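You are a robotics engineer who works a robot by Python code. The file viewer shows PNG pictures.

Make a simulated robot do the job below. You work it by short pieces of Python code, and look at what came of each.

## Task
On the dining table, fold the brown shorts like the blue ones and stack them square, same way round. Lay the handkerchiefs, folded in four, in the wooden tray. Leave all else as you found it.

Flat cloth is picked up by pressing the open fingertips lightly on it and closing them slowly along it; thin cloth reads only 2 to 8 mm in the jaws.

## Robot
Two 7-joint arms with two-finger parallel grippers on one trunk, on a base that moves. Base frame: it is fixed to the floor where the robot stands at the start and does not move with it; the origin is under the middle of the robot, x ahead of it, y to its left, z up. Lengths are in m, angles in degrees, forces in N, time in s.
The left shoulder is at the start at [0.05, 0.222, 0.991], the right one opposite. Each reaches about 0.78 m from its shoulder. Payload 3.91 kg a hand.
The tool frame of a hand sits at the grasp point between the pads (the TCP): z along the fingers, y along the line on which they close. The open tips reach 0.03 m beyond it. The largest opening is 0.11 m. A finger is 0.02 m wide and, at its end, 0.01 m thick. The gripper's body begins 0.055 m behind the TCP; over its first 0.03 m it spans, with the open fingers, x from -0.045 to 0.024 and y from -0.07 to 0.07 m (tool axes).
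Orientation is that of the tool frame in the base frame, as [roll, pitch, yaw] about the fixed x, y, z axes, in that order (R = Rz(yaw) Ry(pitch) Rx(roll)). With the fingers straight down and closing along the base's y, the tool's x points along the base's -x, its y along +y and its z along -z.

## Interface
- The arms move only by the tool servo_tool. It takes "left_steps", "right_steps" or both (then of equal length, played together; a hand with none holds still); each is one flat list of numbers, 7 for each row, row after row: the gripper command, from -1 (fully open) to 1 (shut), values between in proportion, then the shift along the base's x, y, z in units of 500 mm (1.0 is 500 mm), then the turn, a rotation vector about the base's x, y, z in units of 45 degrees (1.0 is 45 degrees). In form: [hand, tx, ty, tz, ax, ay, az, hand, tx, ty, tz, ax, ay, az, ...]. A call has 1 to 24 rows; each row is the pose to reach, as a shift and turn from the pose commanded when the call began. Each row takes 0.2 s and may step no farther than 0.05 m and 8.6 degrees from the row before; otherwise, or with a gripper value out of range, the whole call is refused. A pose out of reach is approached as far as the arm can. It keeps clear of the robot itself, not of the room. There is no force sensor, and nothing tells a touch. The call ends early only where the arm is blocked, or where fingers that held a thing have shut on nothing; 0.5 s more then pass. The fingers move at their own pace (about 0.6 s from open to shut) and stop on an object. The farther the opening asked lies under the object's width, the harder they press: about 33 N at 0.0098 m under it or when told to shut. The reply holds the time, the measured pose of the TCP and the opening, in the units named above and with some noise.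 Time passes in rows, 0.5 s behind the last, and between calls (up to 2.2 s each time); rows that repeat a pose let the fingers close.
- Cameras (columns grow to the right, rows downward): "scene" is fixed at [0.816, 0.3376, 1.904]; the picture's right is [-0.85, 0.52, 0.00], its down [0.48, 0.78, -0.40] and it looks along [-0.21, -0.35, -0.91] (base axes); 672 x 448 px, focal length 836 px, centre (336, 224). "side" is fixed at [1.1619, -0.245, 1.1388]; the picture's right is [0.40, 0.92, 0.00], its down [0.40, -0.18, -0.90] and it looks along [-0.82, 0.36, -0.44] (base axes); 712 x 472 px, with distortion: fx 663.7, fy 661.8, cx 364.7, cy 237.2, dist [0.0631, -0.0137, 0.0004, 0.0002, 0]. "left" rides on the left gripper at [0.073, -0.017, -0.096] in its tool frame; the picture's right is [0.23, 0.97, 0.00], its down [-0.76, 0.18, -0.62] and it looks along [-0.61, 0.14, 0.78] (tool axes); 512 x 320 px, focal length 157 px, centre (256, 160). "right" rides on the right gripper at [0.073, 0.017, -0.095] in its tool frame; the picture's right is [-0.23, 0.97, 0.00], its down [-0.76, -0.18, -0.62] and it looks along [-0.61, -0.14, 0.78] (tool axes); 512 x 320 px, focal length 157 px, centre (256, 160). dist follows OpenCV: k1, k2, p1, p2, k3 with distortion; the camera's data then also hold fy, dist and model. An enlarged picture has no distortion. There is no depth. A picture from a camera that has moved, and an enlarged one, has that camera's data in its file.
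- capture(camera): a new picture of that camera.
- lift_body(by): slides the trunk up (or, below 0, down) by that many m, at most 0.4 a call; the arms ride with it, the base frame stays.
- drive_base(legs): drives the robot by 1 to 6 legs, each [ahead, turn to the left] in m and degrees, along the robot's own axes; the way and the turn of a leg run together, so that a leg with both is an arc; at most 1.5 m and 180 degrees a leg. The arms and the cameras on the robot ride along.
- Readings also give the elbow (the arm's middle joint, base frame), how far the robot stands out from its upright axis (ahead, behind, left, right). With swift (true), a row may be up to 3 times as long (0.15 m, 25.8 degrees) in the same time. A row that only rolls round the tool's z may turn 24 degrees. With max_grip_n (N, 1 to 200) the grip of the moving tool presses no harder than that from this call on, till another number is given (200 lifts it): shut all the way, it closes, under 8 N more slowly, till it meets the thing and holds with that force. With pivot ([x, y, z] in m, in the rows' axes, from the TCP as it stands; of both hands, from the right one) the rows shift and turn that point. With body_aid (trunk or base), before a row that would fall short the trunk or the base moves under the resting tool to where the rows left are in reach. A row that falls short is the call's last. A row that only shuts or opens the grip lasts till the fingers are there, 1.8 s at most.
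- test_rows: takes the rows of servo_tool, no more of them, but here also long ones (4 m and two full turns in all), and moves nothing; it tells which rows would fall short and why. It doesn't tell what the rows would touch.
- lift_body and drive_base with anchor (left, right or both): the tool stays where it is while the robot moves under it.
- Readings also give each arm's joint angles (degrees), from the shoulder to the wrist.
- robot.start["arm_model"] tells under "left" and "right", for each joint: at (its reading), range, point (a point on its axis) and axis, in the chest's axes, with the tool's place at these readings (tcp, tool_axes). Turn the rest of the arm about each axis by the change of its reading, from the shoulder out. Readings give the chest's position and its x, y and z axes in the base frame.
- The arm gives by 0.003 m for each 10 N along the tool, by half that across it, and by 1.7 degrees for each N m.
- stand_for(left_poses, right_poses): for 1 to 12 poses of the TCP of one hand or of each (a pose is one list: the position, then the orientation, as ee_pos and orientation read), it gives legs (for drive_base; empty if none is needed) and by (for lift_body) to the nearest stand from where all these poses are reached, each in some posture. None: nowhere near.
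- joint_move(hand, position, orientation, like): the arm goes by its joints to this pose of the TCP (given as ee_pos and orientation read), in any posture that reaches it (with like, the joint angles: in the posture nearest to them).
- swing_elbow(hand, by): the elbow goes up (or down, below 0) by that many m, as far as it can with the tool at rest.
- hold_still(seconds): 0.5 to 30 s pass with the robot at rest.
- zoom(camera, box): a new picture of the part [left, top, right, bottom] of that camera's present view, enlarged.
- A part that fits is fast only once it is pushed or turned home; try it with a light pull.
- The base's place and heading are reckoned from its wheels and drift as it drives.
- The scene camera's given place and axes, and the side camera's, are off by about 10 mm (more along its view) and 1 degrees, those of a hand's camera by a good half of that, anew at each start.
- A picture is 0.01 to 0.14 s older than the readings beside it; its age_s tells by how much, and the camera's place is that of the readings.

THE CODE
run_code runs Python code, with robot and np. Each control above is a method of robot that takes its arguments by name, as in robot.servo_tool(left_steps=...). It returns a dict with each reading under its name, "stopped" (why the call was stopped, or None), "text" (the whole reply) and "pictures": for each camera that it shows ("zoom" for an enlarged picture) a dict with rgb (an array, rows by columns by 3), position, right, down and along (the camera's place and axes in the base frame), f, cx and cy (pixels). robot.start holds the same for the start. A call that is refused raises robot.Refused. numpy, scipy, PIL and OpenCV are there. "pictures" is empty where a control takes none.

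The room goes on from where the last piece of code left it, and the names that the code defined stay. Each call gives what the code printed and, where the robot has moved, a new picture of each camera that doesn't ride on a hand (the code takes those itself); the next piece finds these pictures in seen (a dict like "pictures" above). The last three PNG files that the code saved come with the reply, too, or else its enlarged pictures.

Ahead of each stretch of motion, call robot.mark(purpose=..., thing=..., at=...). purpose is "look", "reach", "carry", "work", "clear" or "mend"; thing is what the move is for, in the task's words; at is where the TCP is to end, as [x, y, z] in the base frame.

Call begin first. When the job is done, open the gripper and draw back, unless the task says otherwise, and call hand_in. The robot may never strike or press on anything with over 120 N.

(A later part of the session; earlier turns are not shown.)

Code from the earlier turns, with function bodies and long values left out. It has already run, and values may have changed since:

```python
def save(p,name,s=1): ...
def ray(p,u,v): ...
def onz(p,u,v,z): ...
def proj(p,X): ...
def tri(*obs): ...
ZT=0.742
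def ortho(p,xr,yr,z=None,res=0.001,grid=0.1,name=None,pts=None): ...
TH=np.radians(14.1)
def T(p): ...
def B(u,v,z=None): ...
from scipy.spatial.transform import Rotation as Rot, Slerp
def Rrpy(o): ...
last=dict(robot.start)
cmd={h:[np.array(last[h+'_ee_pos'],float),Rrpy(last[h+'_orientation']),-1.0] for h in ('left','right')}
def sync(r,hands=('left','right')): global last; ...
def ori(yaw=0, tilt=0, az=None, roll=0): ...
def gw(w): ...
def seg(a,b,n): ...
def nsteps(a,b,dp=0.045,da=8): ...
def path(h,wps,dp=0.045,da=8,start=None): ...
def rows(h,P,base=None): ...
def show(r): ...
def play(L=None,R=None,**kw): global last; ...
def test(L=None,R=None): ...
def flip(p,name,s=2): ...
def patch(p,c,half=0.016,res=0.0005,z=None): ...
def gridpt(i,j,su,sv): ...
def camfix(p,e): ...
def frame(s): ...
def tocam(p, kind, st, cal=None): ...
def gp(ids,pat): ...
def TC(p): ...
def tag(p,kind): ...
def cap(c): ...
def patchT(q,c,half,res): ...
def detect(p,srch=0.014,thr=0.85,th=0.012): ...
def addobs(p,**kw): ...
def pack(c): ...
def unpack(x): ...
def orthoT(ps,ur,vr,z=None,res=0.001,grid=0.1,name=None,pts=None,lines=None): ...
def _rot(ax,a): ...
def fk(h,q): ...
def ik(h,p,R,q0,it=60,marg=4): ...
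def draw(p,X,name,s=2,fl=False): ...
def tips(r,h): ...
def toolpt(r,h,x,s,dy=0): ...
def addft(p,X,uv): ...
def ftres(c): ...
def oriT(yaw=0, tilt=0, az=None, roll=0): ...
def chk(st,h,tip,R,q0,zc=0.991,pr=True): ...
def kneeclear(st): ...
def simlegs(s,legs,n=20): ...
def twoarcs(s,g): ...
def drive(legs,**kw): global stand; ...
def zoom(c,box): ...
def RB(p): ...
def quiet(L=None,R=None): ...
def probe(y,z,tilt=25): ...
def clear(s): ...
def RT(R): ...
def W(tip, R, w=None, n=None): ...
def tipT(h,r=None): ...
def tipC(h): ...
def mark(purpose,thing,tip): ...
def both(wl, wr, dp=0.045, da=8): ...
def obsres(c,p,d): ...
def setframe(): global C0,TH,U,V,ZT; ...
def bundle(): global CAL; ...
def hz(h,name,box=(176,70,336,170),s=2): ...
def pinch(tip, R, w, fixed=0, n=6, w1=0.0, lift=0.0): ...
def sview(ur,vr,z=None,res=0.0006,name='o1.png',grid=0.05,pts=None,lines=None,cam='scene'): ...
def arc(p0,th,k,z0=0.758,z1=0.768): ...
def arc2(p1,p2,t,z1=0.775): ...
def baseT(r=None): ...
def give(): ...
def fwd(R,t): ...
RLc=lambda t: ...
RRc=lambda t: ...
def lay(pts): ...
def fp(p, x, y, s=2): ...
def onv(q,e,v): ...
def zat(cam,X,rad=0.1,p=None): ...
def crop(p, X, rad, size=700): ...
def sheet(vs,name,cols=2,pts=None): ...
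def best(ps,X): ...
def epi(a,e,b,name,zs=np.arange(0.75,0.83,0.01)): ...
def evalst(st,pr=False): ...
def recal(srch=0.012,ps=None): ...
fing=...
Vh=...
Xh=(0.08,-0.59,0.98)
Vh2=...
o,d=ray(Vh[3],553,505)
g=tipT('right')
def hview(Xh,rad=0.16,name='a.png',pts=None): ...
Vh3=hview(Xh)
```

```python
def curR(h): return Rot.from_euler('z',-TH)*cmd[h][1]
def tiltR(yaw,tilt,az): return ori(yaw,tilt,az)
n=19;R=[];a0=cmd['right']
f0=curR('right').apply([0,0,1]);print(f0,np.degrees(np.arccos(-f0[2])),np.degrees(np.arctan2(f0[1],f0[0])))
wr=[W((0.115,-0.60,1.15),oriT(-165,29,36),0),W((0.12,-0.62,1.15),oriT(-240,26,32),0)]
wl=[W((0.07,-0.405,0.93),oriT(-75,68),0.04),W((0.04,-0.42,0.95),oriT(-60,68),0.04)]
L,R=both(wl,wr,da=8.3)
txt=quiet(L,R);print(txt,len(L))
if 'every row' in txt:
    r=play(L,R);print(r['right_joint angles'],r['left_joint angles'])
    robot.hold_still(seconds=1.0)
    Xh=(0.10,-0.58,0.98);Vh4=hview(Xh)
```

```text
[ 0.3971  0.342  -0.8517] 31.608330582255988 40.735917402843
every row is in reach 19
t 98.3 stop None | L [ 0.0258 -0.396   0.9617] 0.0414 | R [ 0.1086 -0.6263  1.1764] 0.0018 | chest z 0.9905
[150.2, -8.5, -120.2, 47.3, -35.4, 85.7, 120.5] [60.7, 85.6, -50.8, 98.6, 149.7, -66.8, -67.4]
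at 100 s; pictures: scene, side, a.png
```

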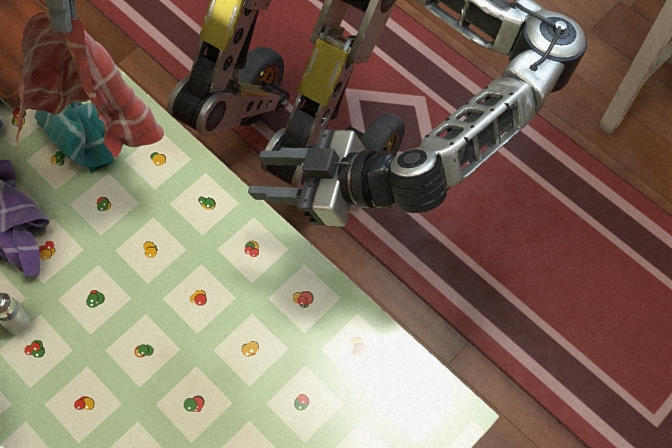

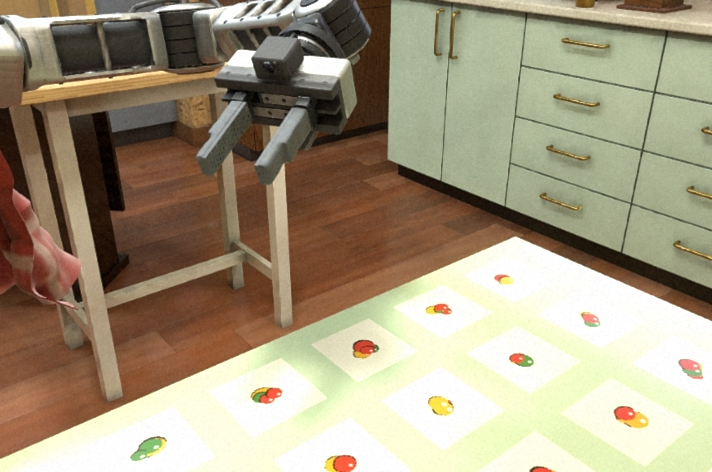

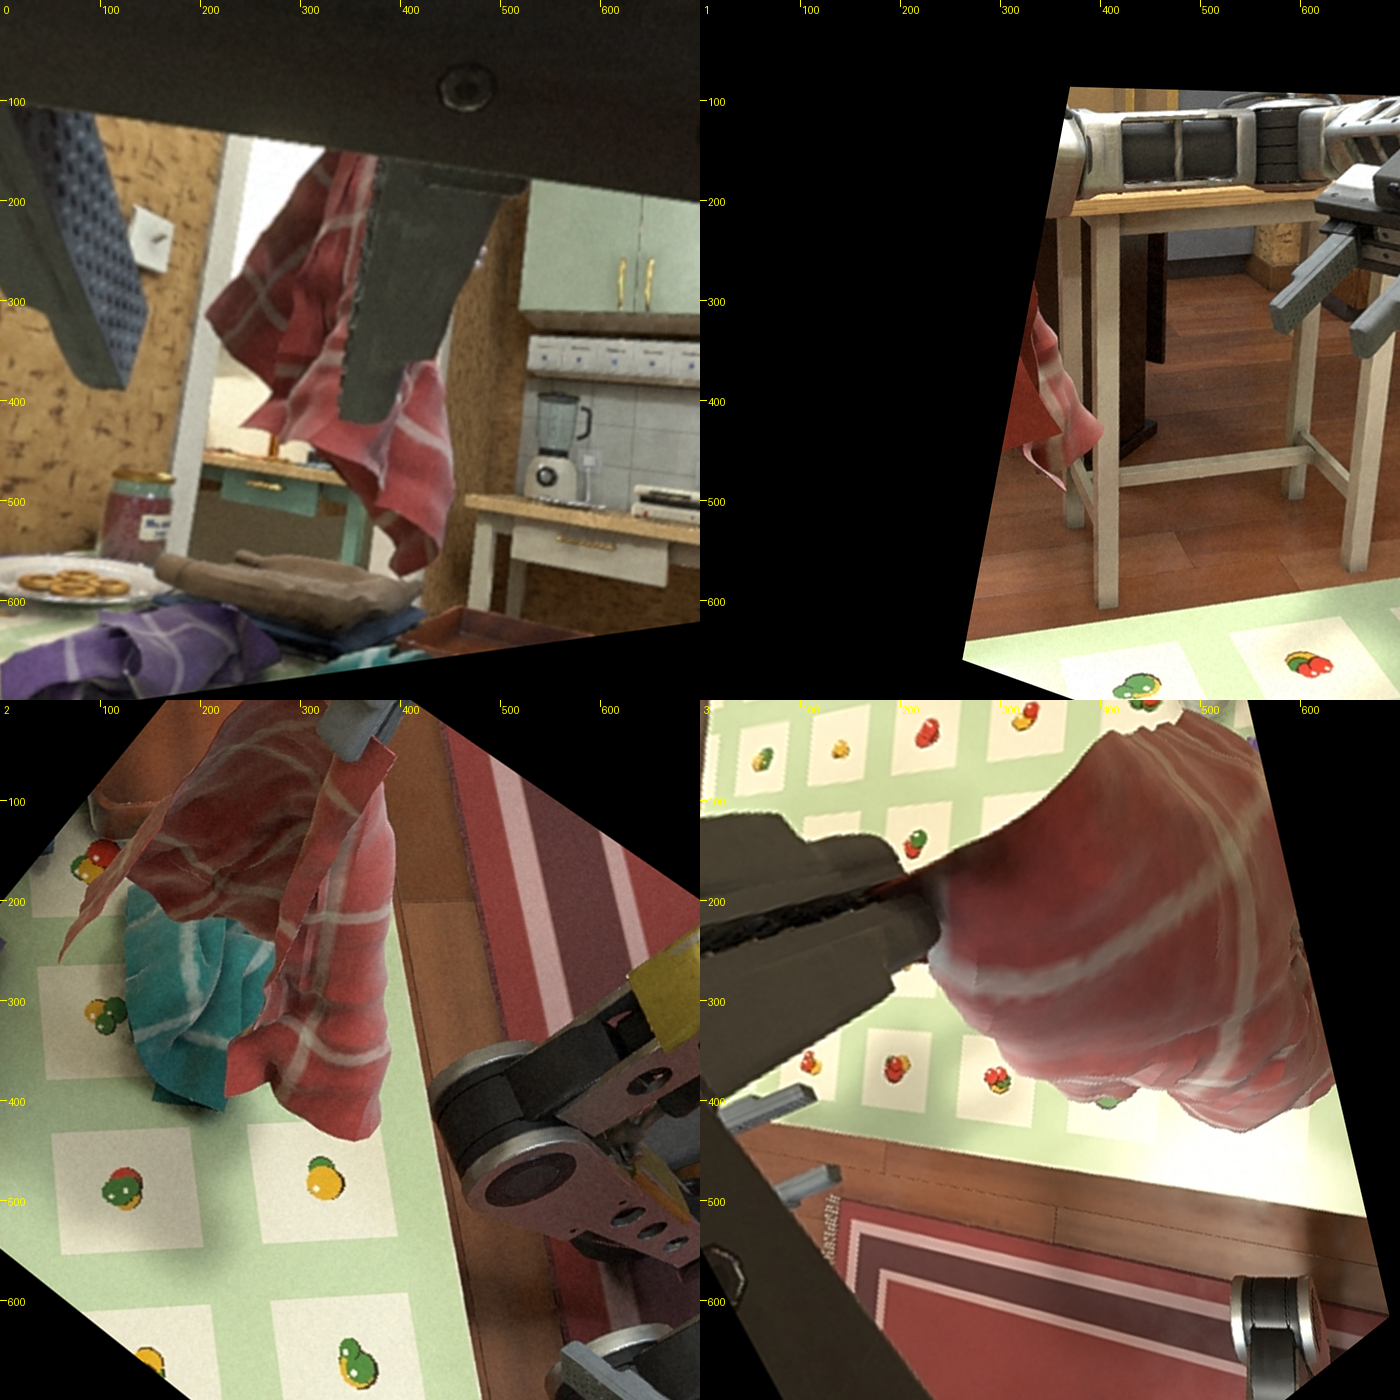

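```python
print(tri((Vh4[2],58,262),(Vh4[0],207,315),(Vh4[1],361,432)),tri((Vh4[2],225,395),(Vh4[0],243,428)))
X=tri((Vh4[2],58,262),(Vh4[0],207,315))[0]
Vh5=hview(X,0.08,pts=[X])
```

```text
(array([ 0.226 , -0.6117,  1.0038]), [0.007340630963764506, 0.010700507715124978, 0.011414981964014507]) (array([ 0.1536, -0.5829,  0.939 ]), [0.0007394678055507559, 0.0007394678055505865])
at 102 s; pictures: a.png
```

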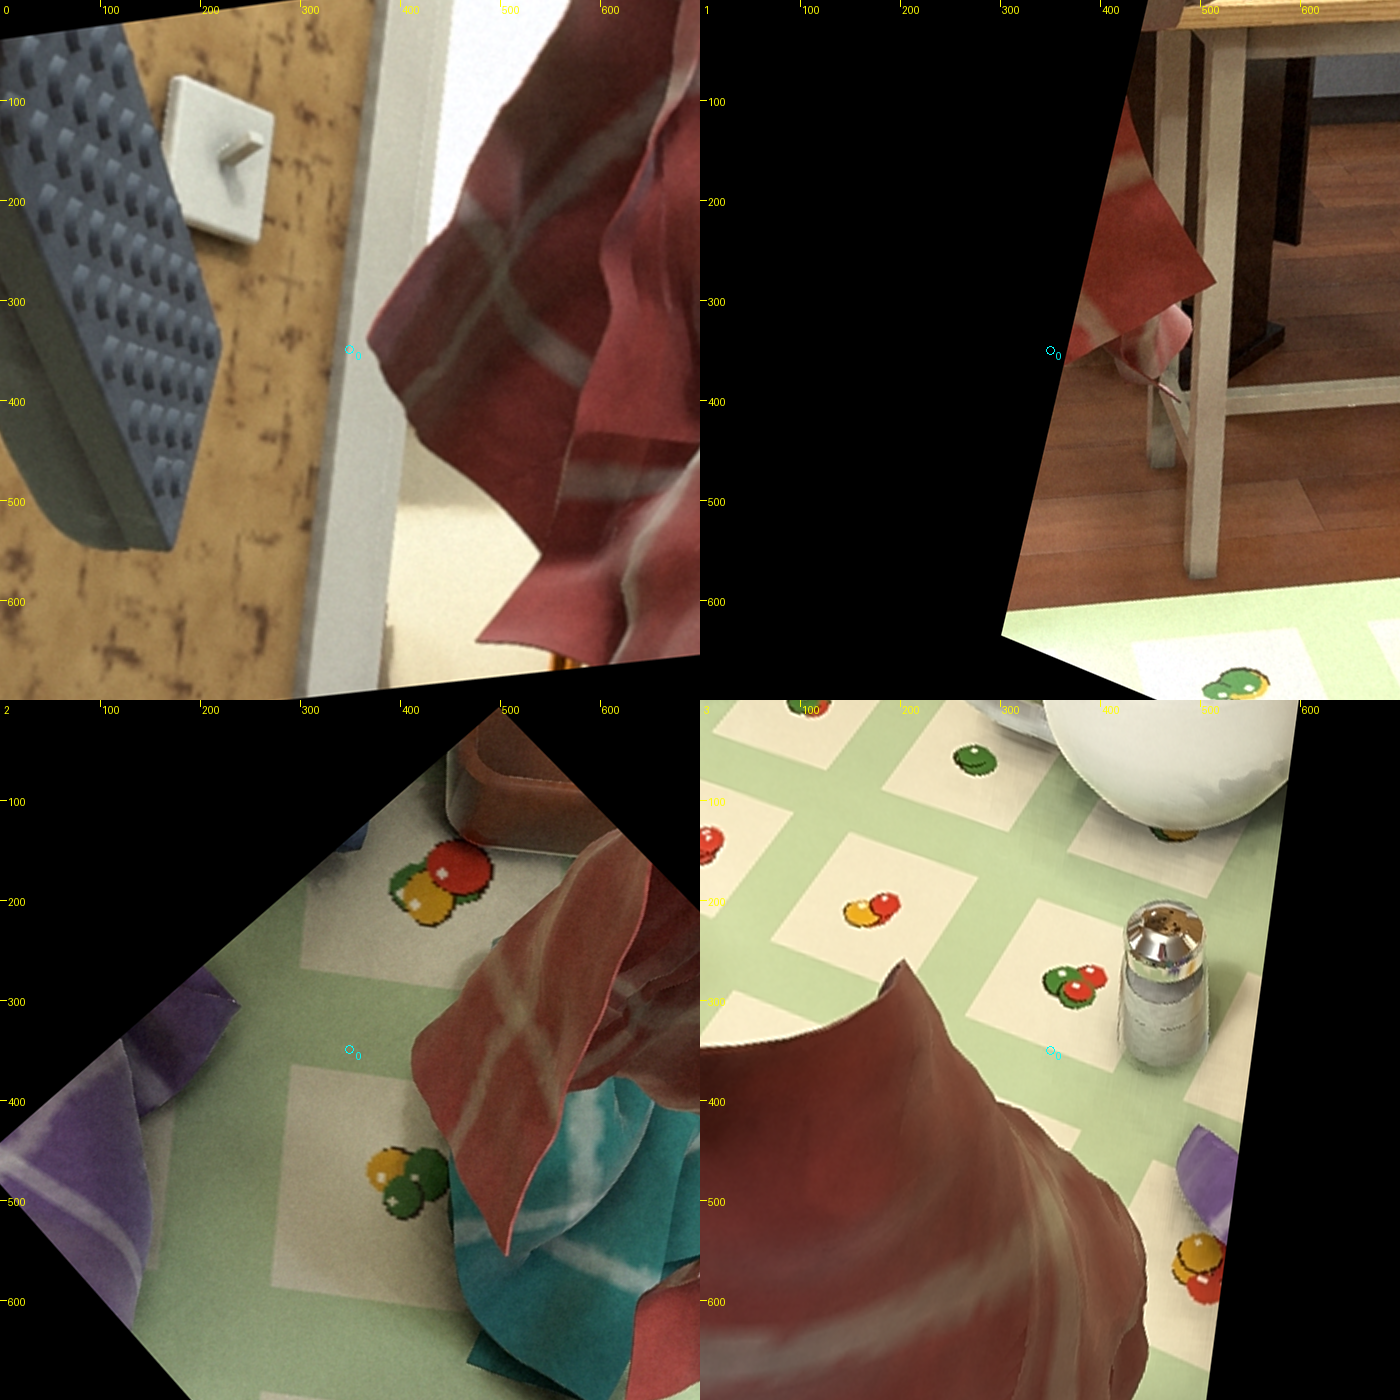

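```python
X,e=tri((Vh5[0],367,340),(Vh5[1],515,282),(Vh5[2],507,555),(Vh5[3],203,260));print(X,e)
Xa=tri((Vh5[0],460,205),(Vh5[1],444,160),(Vh5[2],568,388));Xb=tri((Vh5[0],402,400),(Vh5[1],412,338),(Vh5[2],450,450));print(Xa,Xb)
Vh6=hview(X,0.07,pts=[X,Xa[0],Xb[0]])
```

```text
[ 0.2043 -0.583   1.0048] [0.014258613789374817, 0.0033849097978944902, 0.01851283379854853, 0.026040394961403965]
(array([ 0.1818, -0.5977,  1.0289]), [0.0028621348048094375, 0.004077533867866851, 0.003720183821279655]) (array([ 0.2   , -0.6068,  0.9883]), [0.0022485300571918054, 0.002465969809654161, 0.0017949825182860507])
at 104 s; pictures: a.png
```

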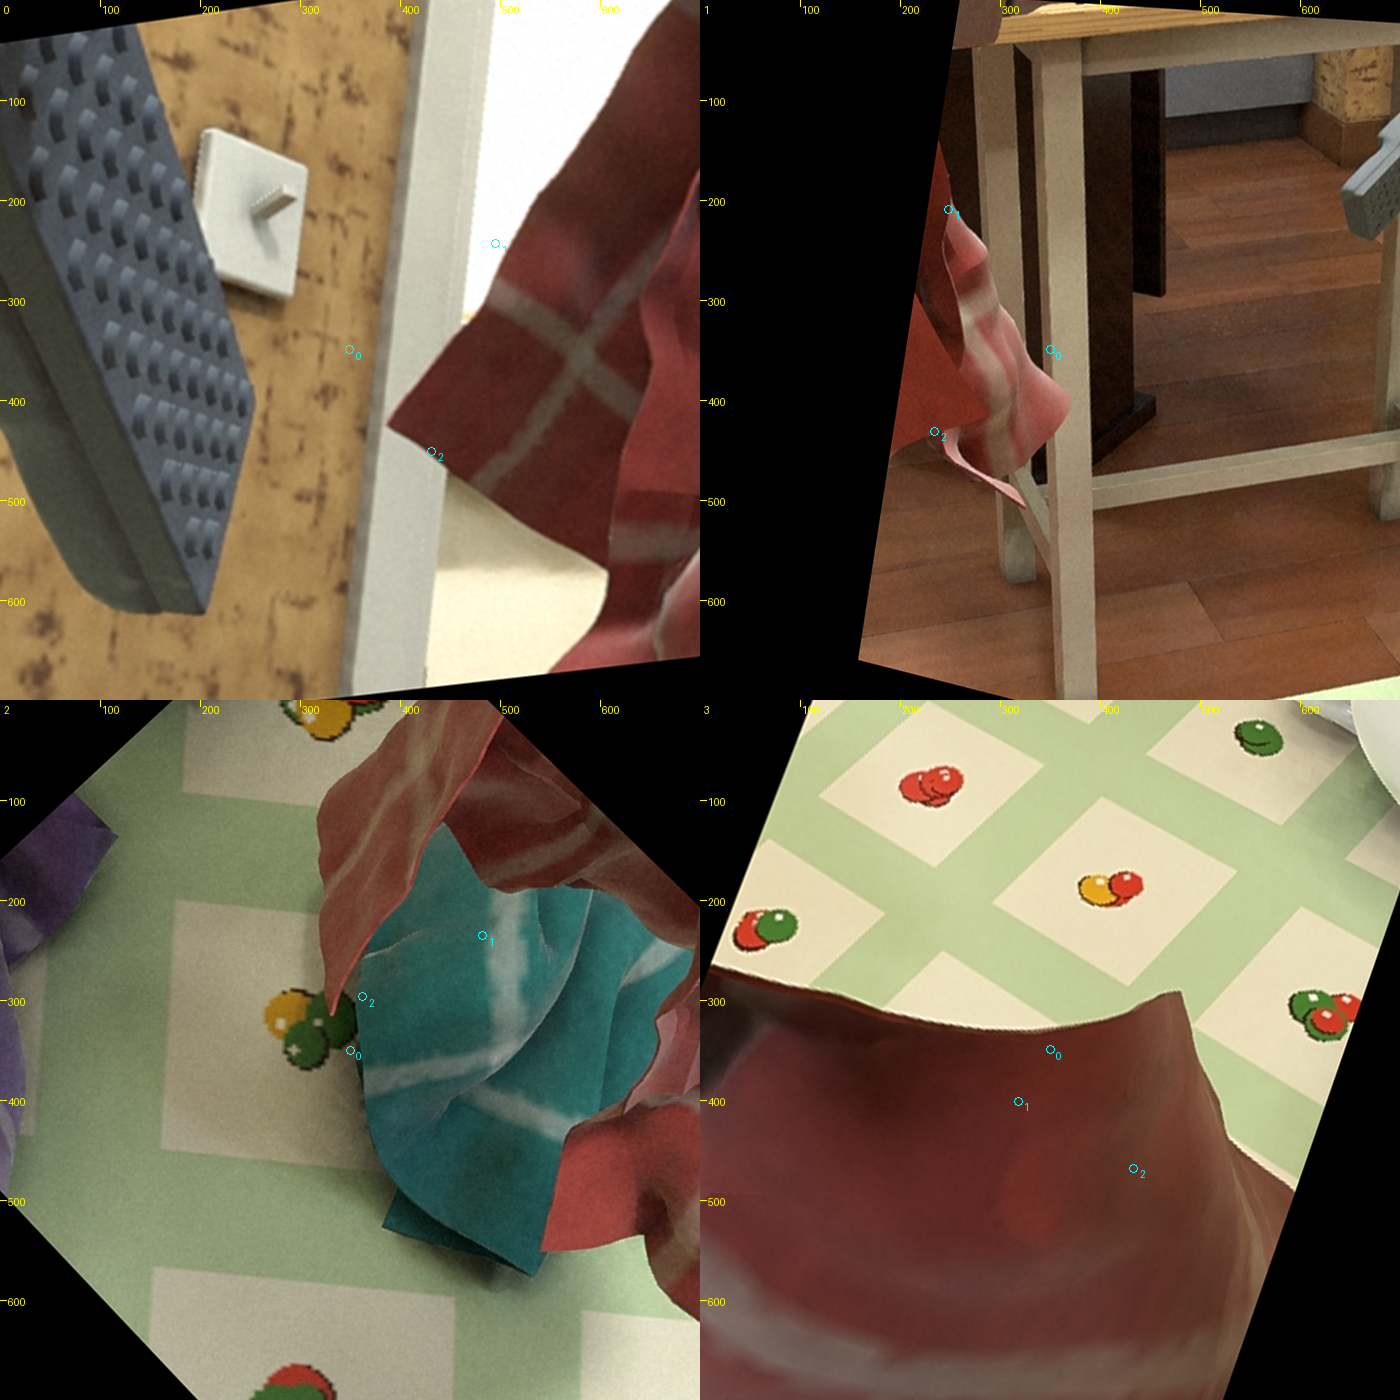

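```python
X,e=tri((Vh6[0],387,425),(Vh6[1],291,413),(Vh6[2],332,316),(Vh6[3],481,292));print(X,e)
Vh7=hview(X,0.07,pts=[X])
```

```text
[ 0.2159 -0.5985  0.9996] [0.009983636891271836, 0.000981150060423853, 0.009374727088629721, 0.015838626660436304]
at 104 s; pictures: a.png
```

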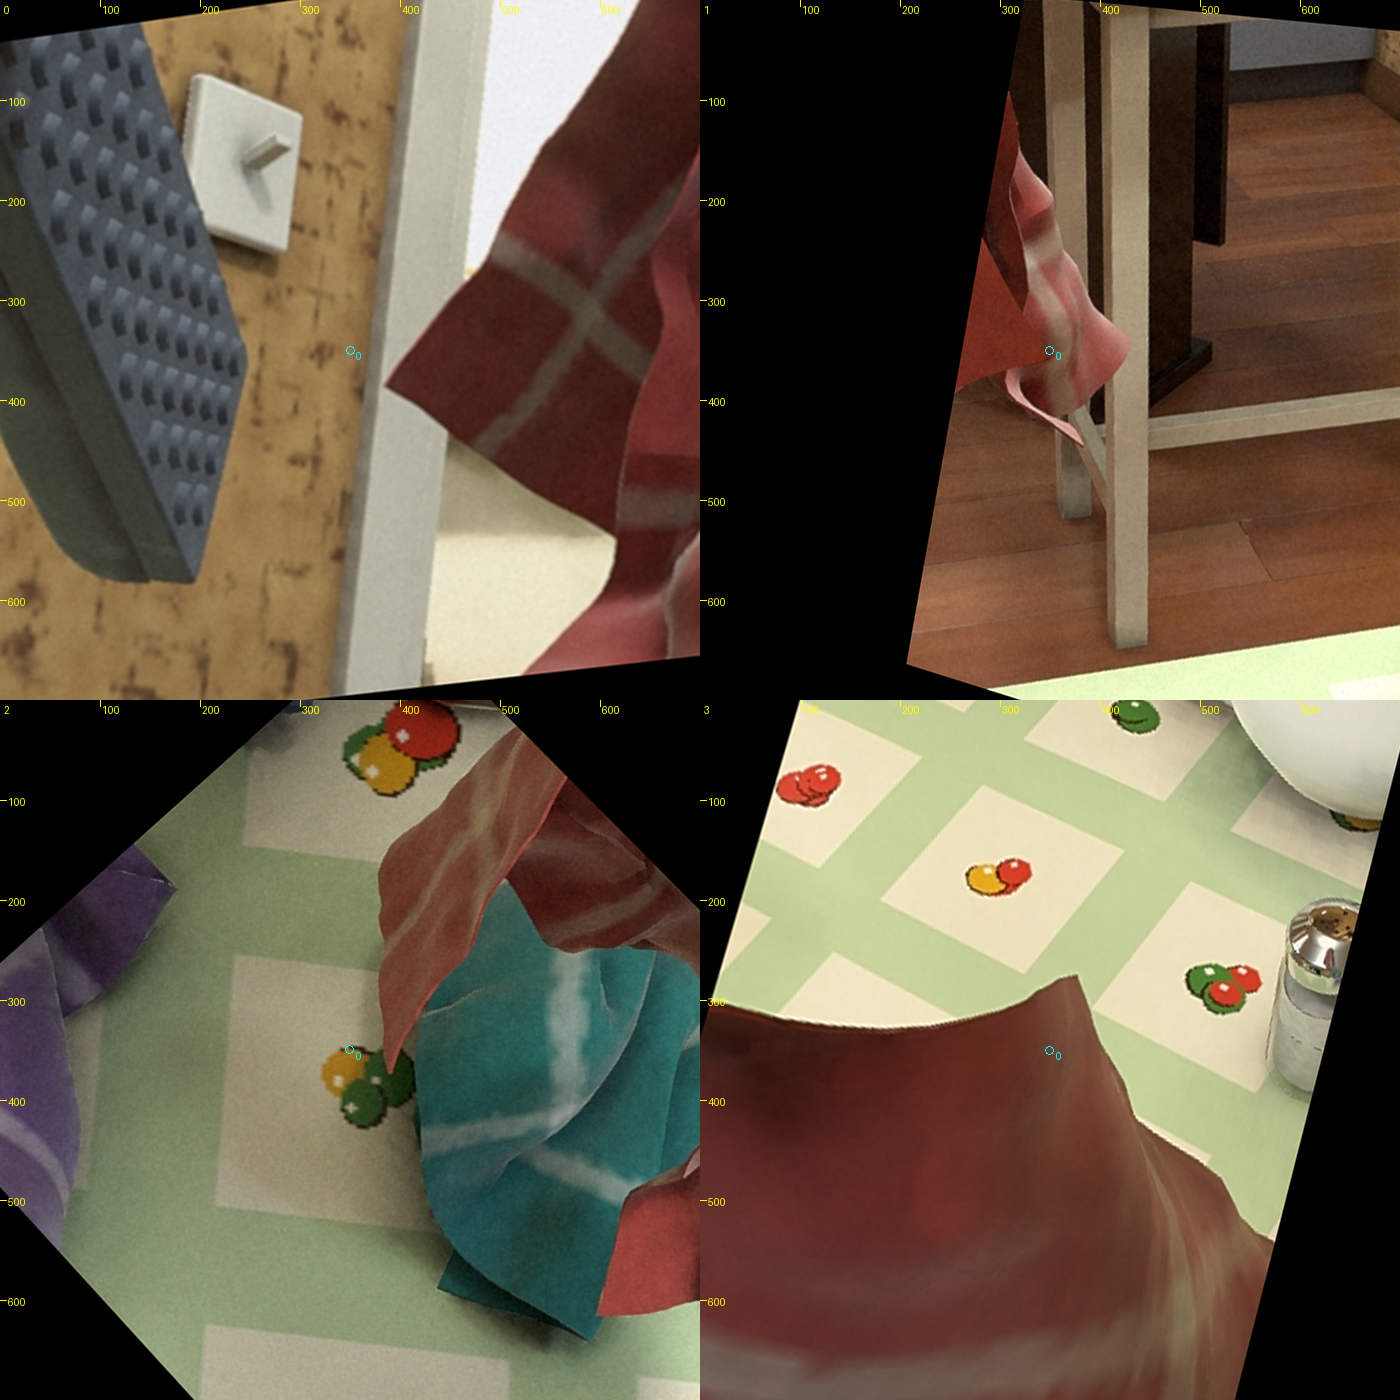

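```python
X,e=tri((Vh7[0],385,386),(Vh7[1],354,357),(Vh7[2],389,373));print(X,e)
Xa=tri((Vh7[0],493,240),(Vh7[2],478,232));Xb=tri((Vh7[0],480,450),(Vh7[2],381,243));print(Xa,Xb)
e1=Xa[0]-X;e2=Xb[0]-X;e1/=np.linalg.norm(e1);e2/=np.linalg.norm(e2);nn=np.cross(e1,e2);nn/=np.linalg.norm(nn);print(e1,e2,nn,np.degrees(np.arccos(e1@e2)))
print(np.linalg.norm(X-tipT('right')))
```

```text
[ 0.2064 -0.5975  0.9929] [0.0013460811056859553, 0.0016331402048865896, 0.0010934291038790565]
(array([ 0.1948, -0.6136,  1.0247]), [7.979004537193803e-05, 7.979004537192656e-05]) (array([ 0.2091, -0.6351,  0.9852]), [0.00013481704644718683, 0.00013481704644714167])
[-0.3109 -0.4303  0.8475] [ 0.071  -0.9774 -0.1993] [ 0.9391 -0.0019  0.3435] 76.72983613917454
0.18023866181742904
at 104 s; pictures: none, as the robot has not moved
```

```python
RK2=fwd(oriT(-82,84),10);f=RK2.apply([0,0,1]);print(f,RK2.apply([0,1,0]))
tk=X+0.012*e1+0.022*e2
mark('reach','red handkerchief',tk)
L=path('left',[W(tk-0.09*f,RK2,0.042),W(tk-0.035*f,RK2,0.042,2)])
txt=quiet(L);print(txt,len(L))
if 'every row' in txt:
    r=play(L);print(r['left_joint angles'])
    Vh8=hview(X,0.07,pts=np.r_[[X],fing('left',tk)])
```

```text
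[ 0.1545 -0.9848 -0.0789] [0.9752 0.1392 0.172 ]
every row is in reach 7
t 106.0 stop None | L [ 0.194  -0.5598  1.0039] 0.0414 | R [ 0.1087 -0.6266  1.177 ] 0.0018 | chest z 0.9909
[72.5, 32.3, -46.2, 61.4, 139.3, -78.3, -77.7]
at 106 s; pictures: scene, side, a.png
```

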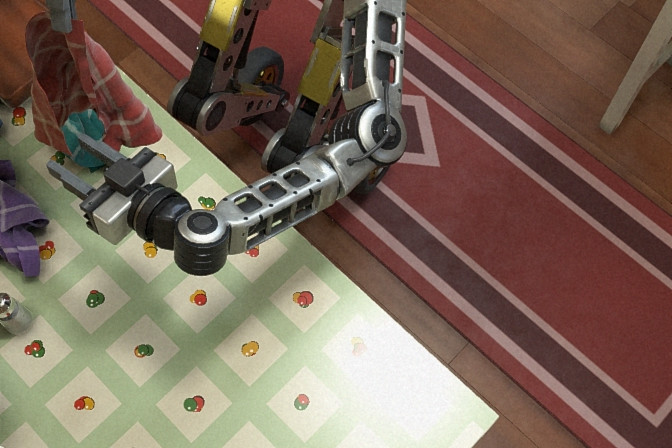

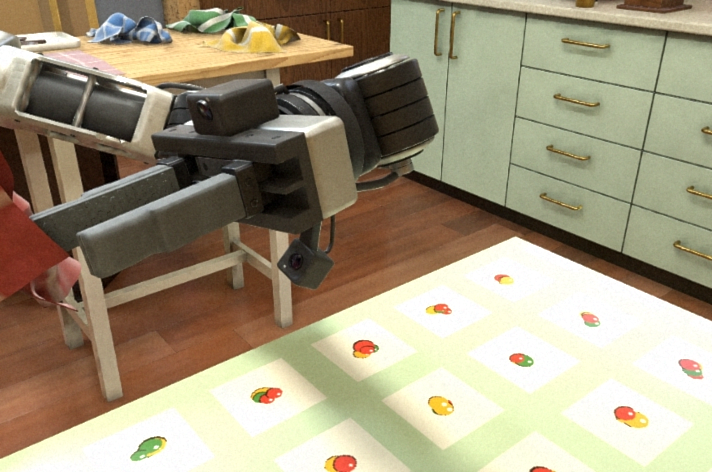

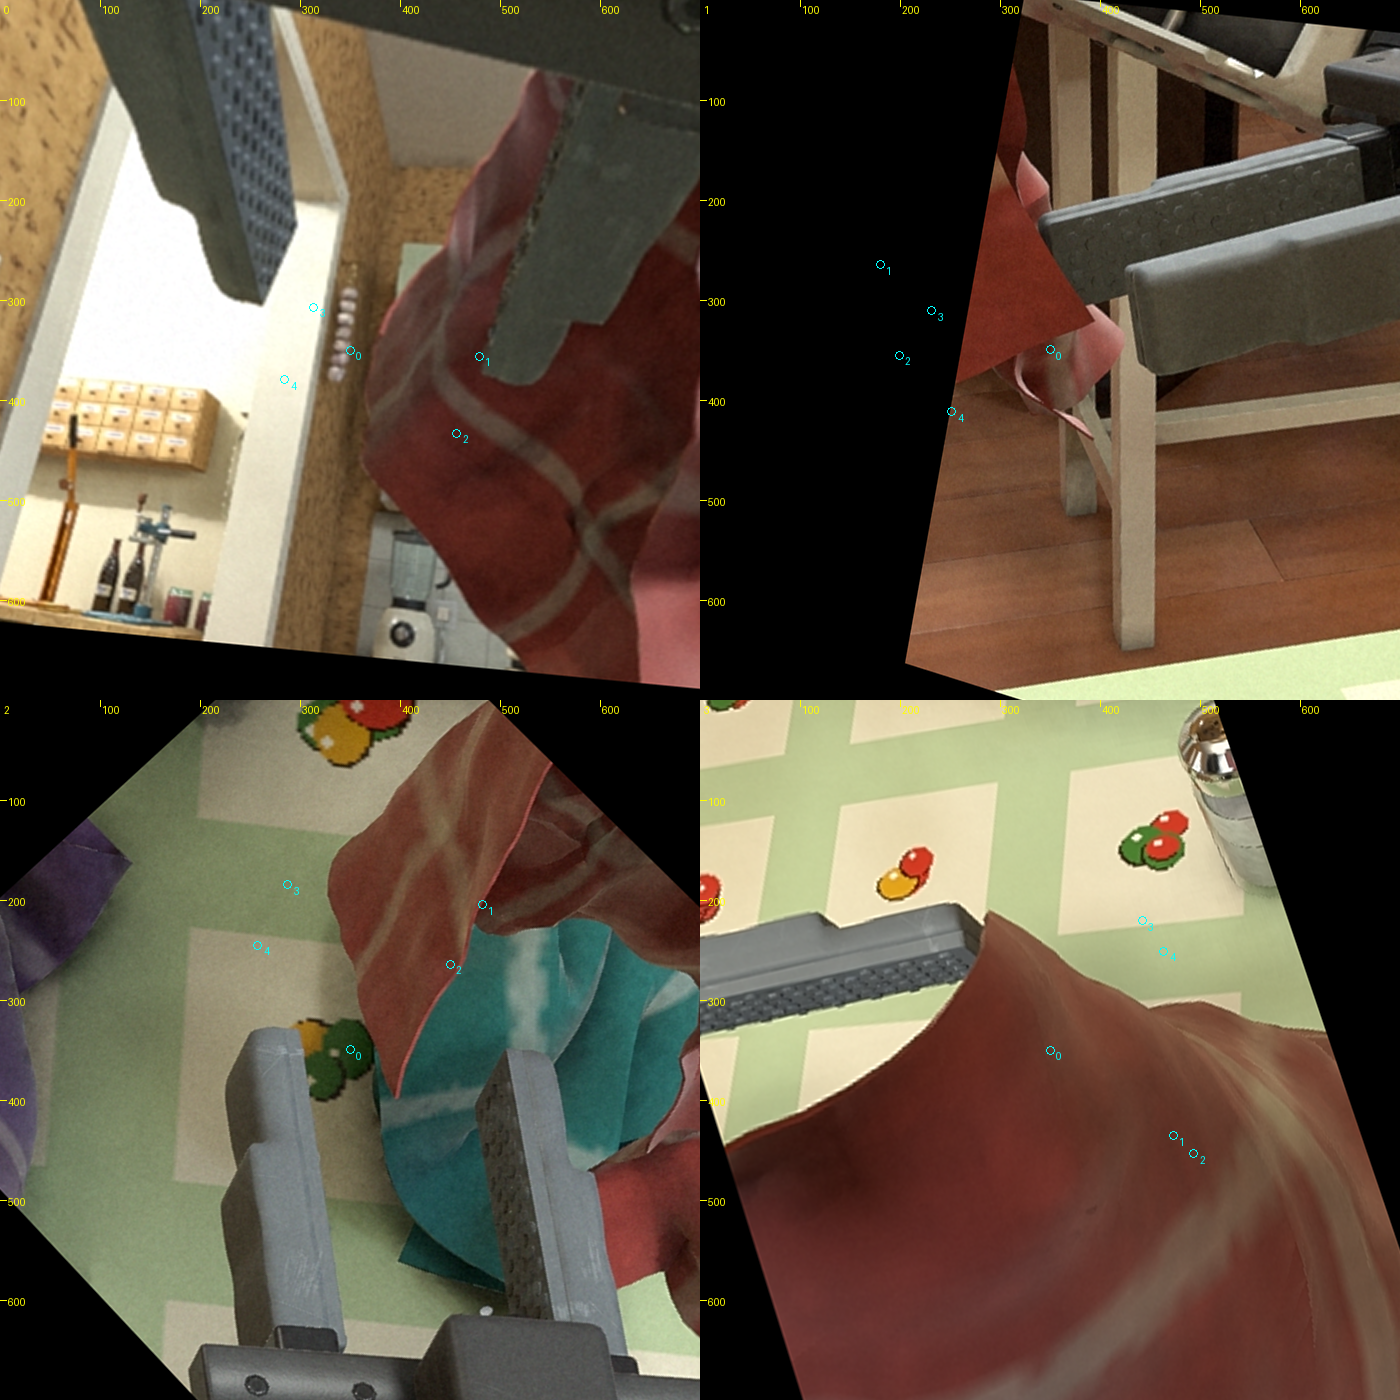

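```python
tk=np.array([0.201,-0.619,1.002])
L=path('left',[W(tk,RK2,0.042,2),W(tk,RK2,0.02,1),W(tk,RK2,0,1),W(tk,RK2,0,1)])
r=play(L);hz('left','l.png',(176,50,336,150))
wl=[W((0.17,-0.52,1.03),fwd(oriT(-84,58),12),0),W((0.10,-0.44,1.06),fwd(oriT(-86,22),15),0)]
wr=[W((0.11,-0.625,1.115),oriT(-165,24,25),0),W((0.09,-0.63,1.06),fwd(oriT(-86,-5),15),0)]
L,R=both(wl,wr,da=8.3)
txt=quiet(L,R);print(txt,len(L))
if 'every row' in txt and r['left_width']>0.001:
    mark('work','red handkerchief',(0.10,-0.44,1.06))
    r=play(L,R);print(r['right_joint angles'],r['left_joint angles'])
    Xh=(0.10,-0.535,0.96);Vh9=hview(Xh,0.18)
```

```text
t 108.0 stop None | L [ 0.1963 -0.5897  1.0045] 0.0018 | R [ 0.1088 -0.6266  1.177 ] 0.0018 | chest z 0.9909
every row is in reach 20
t 112.8 stop None | L [ 0.0916 -0.4291  1.0872] 0.0018 | R [ 0.0826 -0.6326  1.0886] 0.0018 | chest z 0.991
[136.0, -2.3, -99.5, 63.6, -57.3, 92.9, -17.8] [107.1, 47.5, -62.1, 73.2, 107.7, -108.9, -62.7]
at 113 s; pictures: scene, side, l.png, a.png
```

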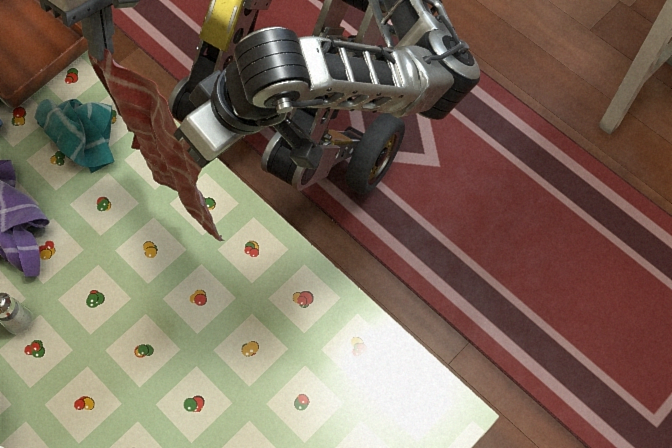

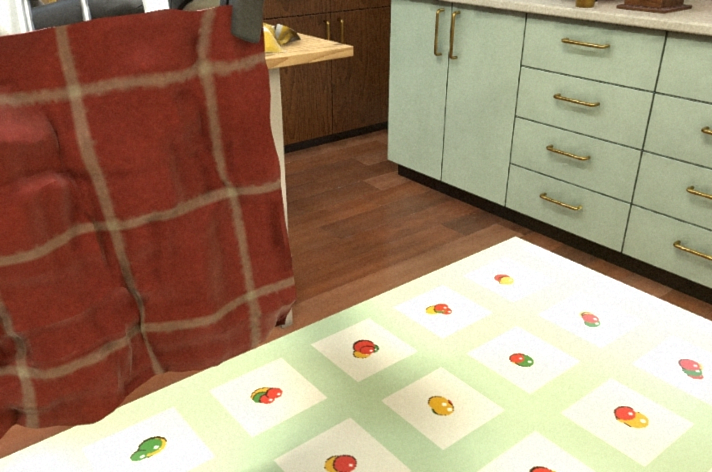

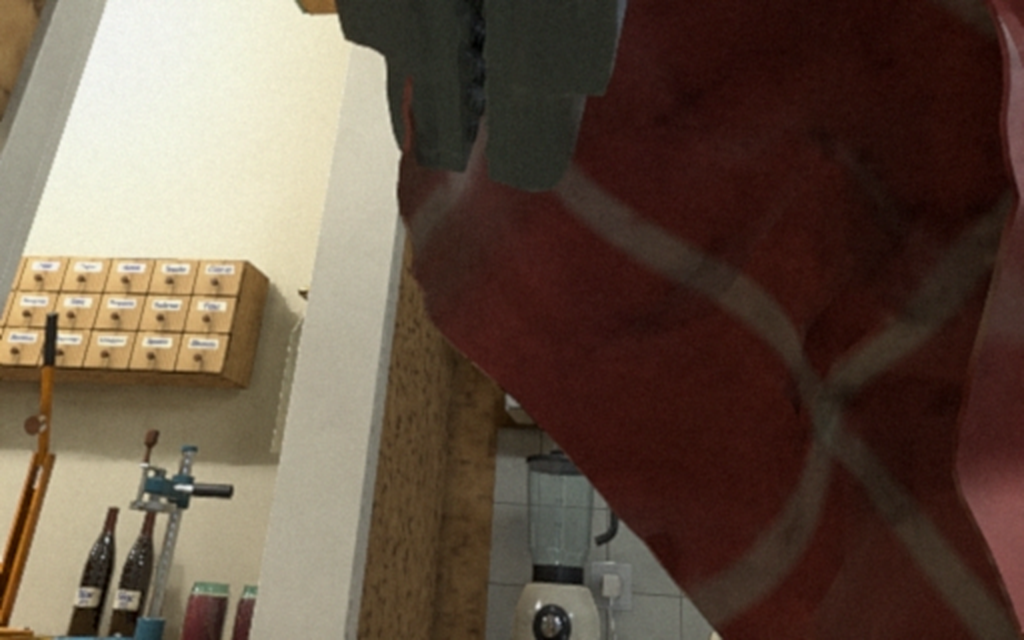

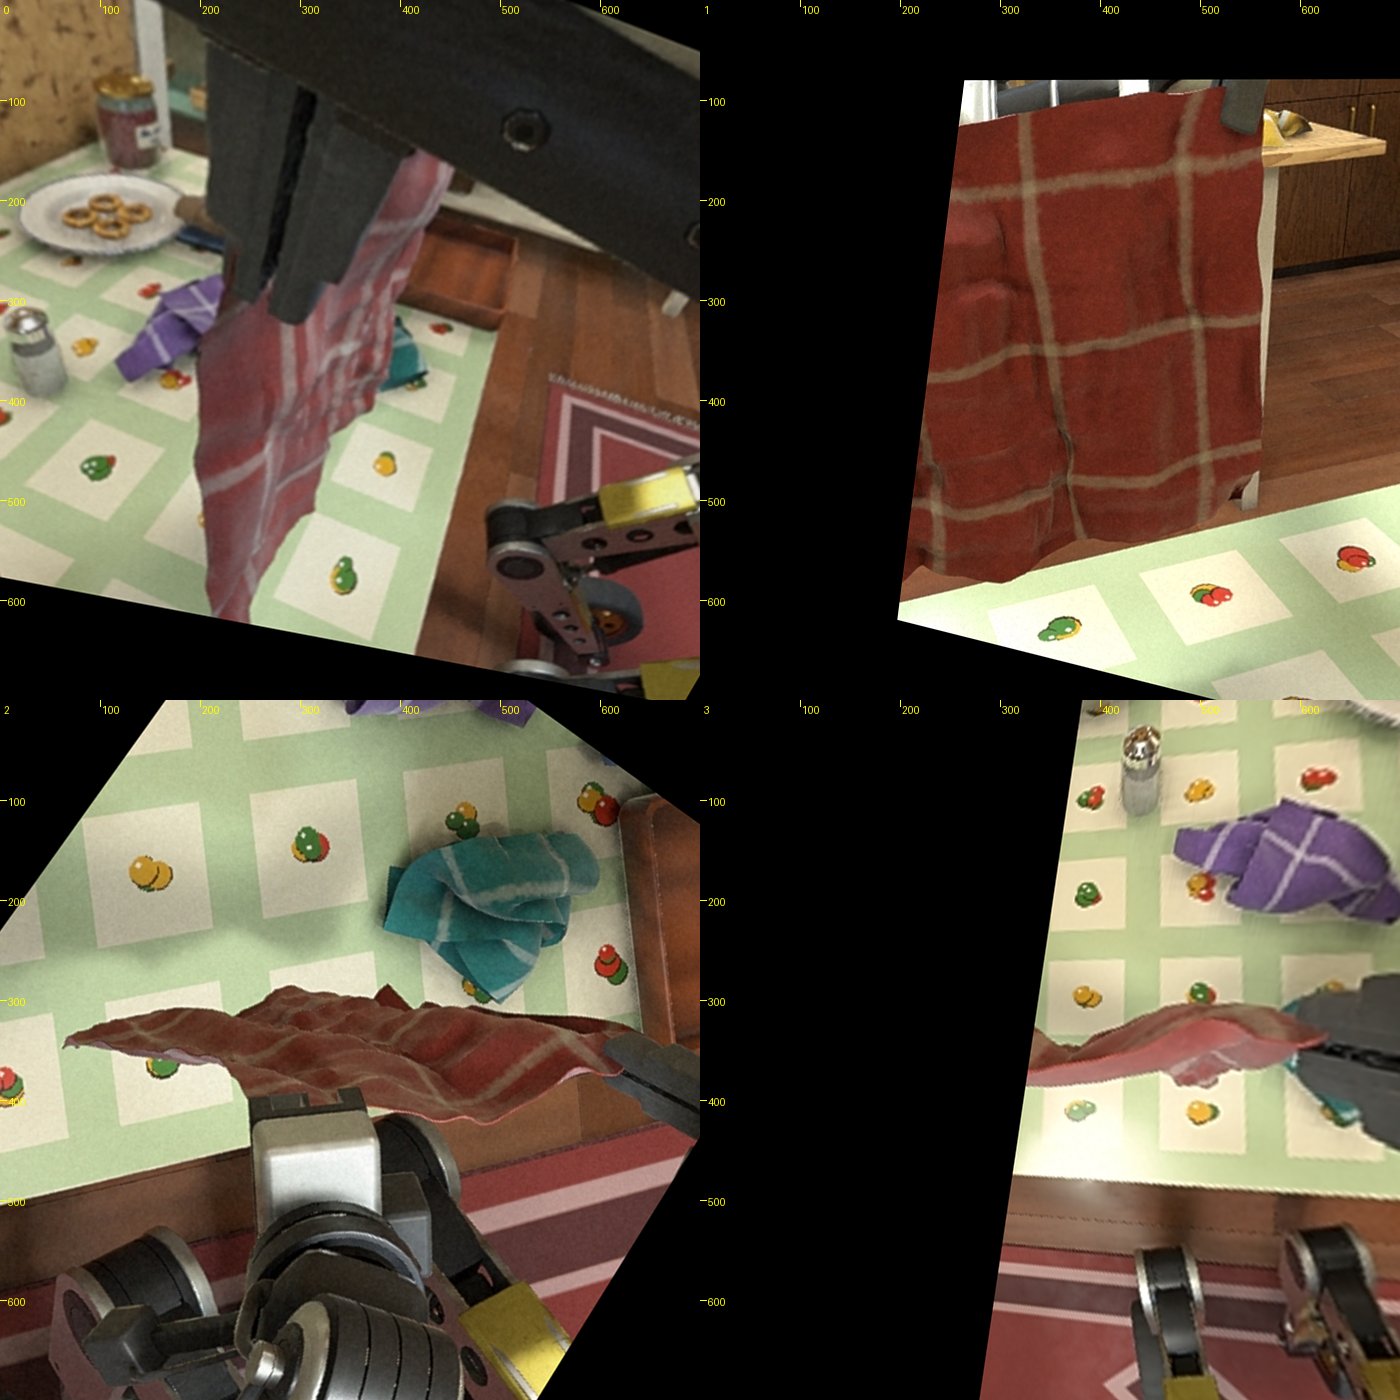

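```python
D9=cap('side');S9=cap('scene');qD=TC(D9)
def onu(q,e,u): o,d=ray(q,*e);return o+d*(u-o[0])/d[0]
Zd=zoom('side',[0,0,360,440]);Zs_=zoom('scene',[70,10,250,250])
save(Zd,'a.png',2);save(Zs_,'b.png',2)
print(tipT('left'),tipT('right'))
for n,e in[('cross TL',(205,67)),('cross TM',(73,92)),('cross ML',(230,193)),('cross MM',(112,224)),('cross BL',(254,295)),('cross BM',(143,326)),('left edge',(265,56)),('left edge2',(279,186)),('bottom',(258,343)),('top',(215,6))]:print(n,onu(qD,e,0.108))
```

```text
[ 0.0996 -0.4403  1.0606] [ 0.0903 -0.63    1.0597]
cross TL [ 0.108  -0.4652  1.05  ]
cross TM [ 0.108  -0.5441  1.0465]
cross ML [ 0.108  -0.457   0.9642]
cross MM [ 0.108  -0.5371  0.9646]
cross BL [ 0.108  -0.4454  0.8786]
cross BM [ 0.108  -0.5294  0.8869]
left edge [ 0.108  -0.4224  1.0516]
left edge2 [ 0.108  -0.4181  0.9596]
bottom [ 0.108  -0.4454  0.835 ]
top [ 0.108  -0.4544  1.0846]
at 114 s; pictures: a.png, b.png
```

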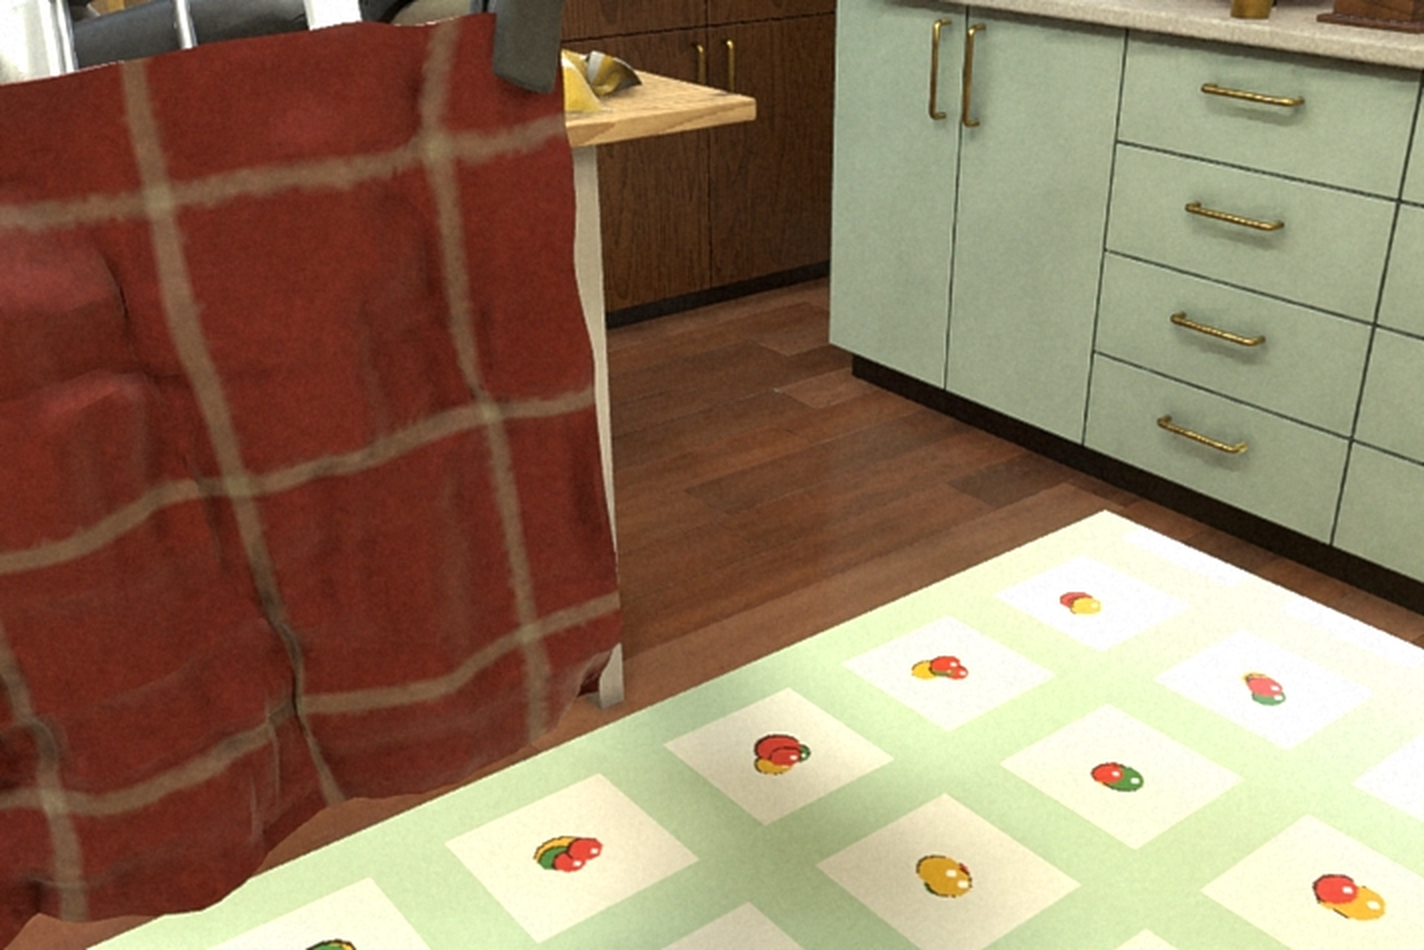

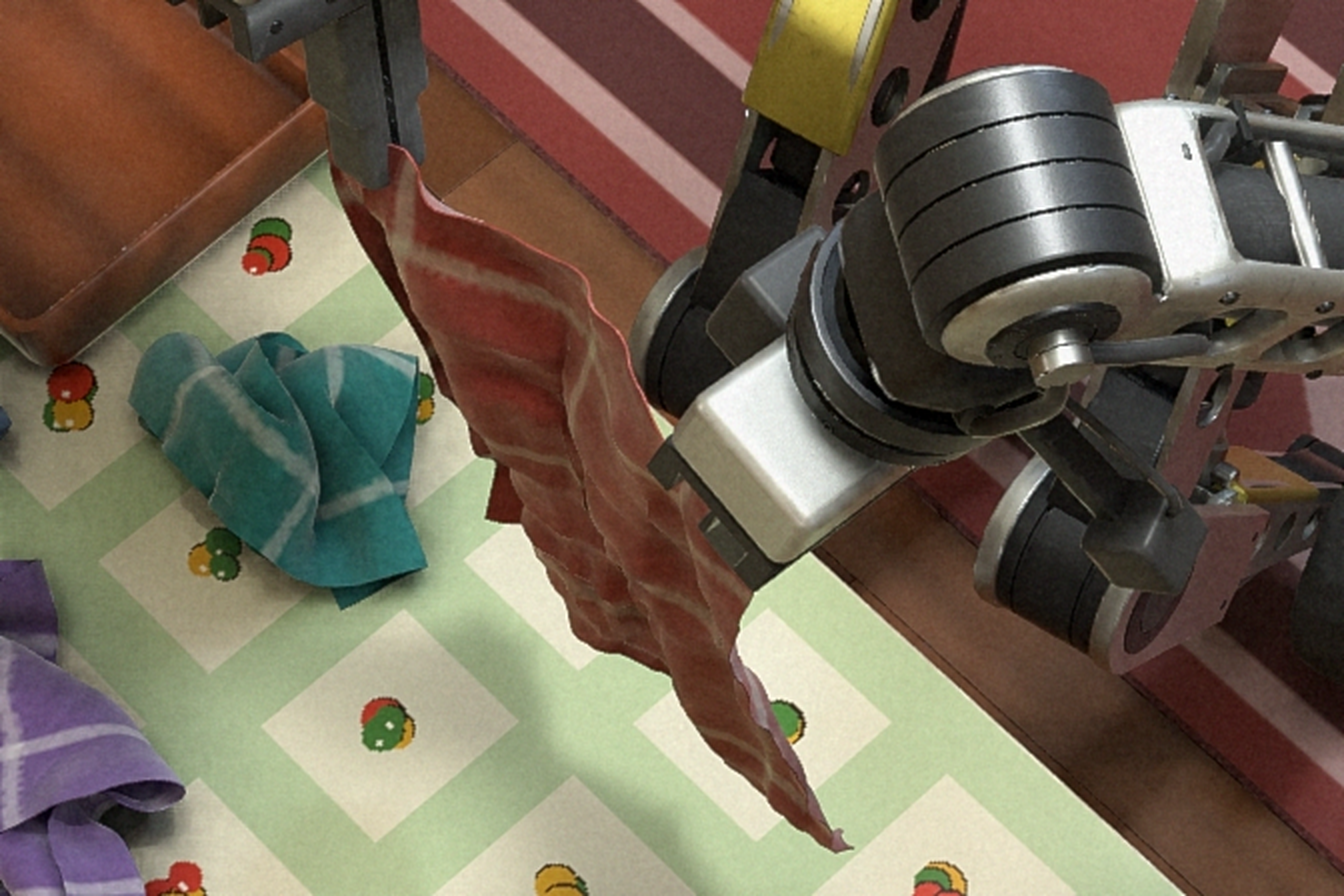

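```python
def two(pts,vc,D,phi,leanL=20,leanR=-5,w=0):
    # centre path (u,z,tilt,n) along the work direction phi; hands D apart
    d=np.array([np.cos(np.radians(phi)),np.sin(np.radians(phi))]);l=np.array([-d[1],d[0]]);Rz=Rot.from_euler('z',phi,degrees=True)
    wl=[];wr=[]
    for p in pts:
        u,z,t=p[:3];c=np.array([0.1,vc])+d*(u-0.1);ex=tuple(p[3:4])
        wl.append(W(np.r_[c+l*D/2,z],Rz*fwd(oriT(-90,leanL),t),w,*ex));wr.append(W(np.r_[c-l*D/2,z],Rz*fwd(oriT(-90,leanR),t),w,*ex))
    return wl,wr
wl,wr=two([(0.02,1.02,15),(-0.035,0.97,12),(-0.035,0.925,10),(0.05,0.91,8),(0.14,0.875,8),(0.215,0.825,8)],-0.538,0.211,5)
L,R=both(wl,wr,dp=0.03)
txt=quiet(L,R);print(txt,len(L))
if 'every row' in txt:
    r=play(L,R)
    sview((-0.03,0.3),(-0.72,-0.36),res=0.0005,z=ZT+0.002);flip(cap('left'),'l.png',2);flip(cap('right'),'r.png',2)
```

```text
every row is in reach 20
t 118.8 stop None | L [ 0.1995 -0.4146  0.8536] 0.0018 | R [ 0.2183 -0.6344  0.8557] 0.0018 | chest z 0.9904
at 119 s; pictures: scene, side, o1.png, l.png, r.png
```

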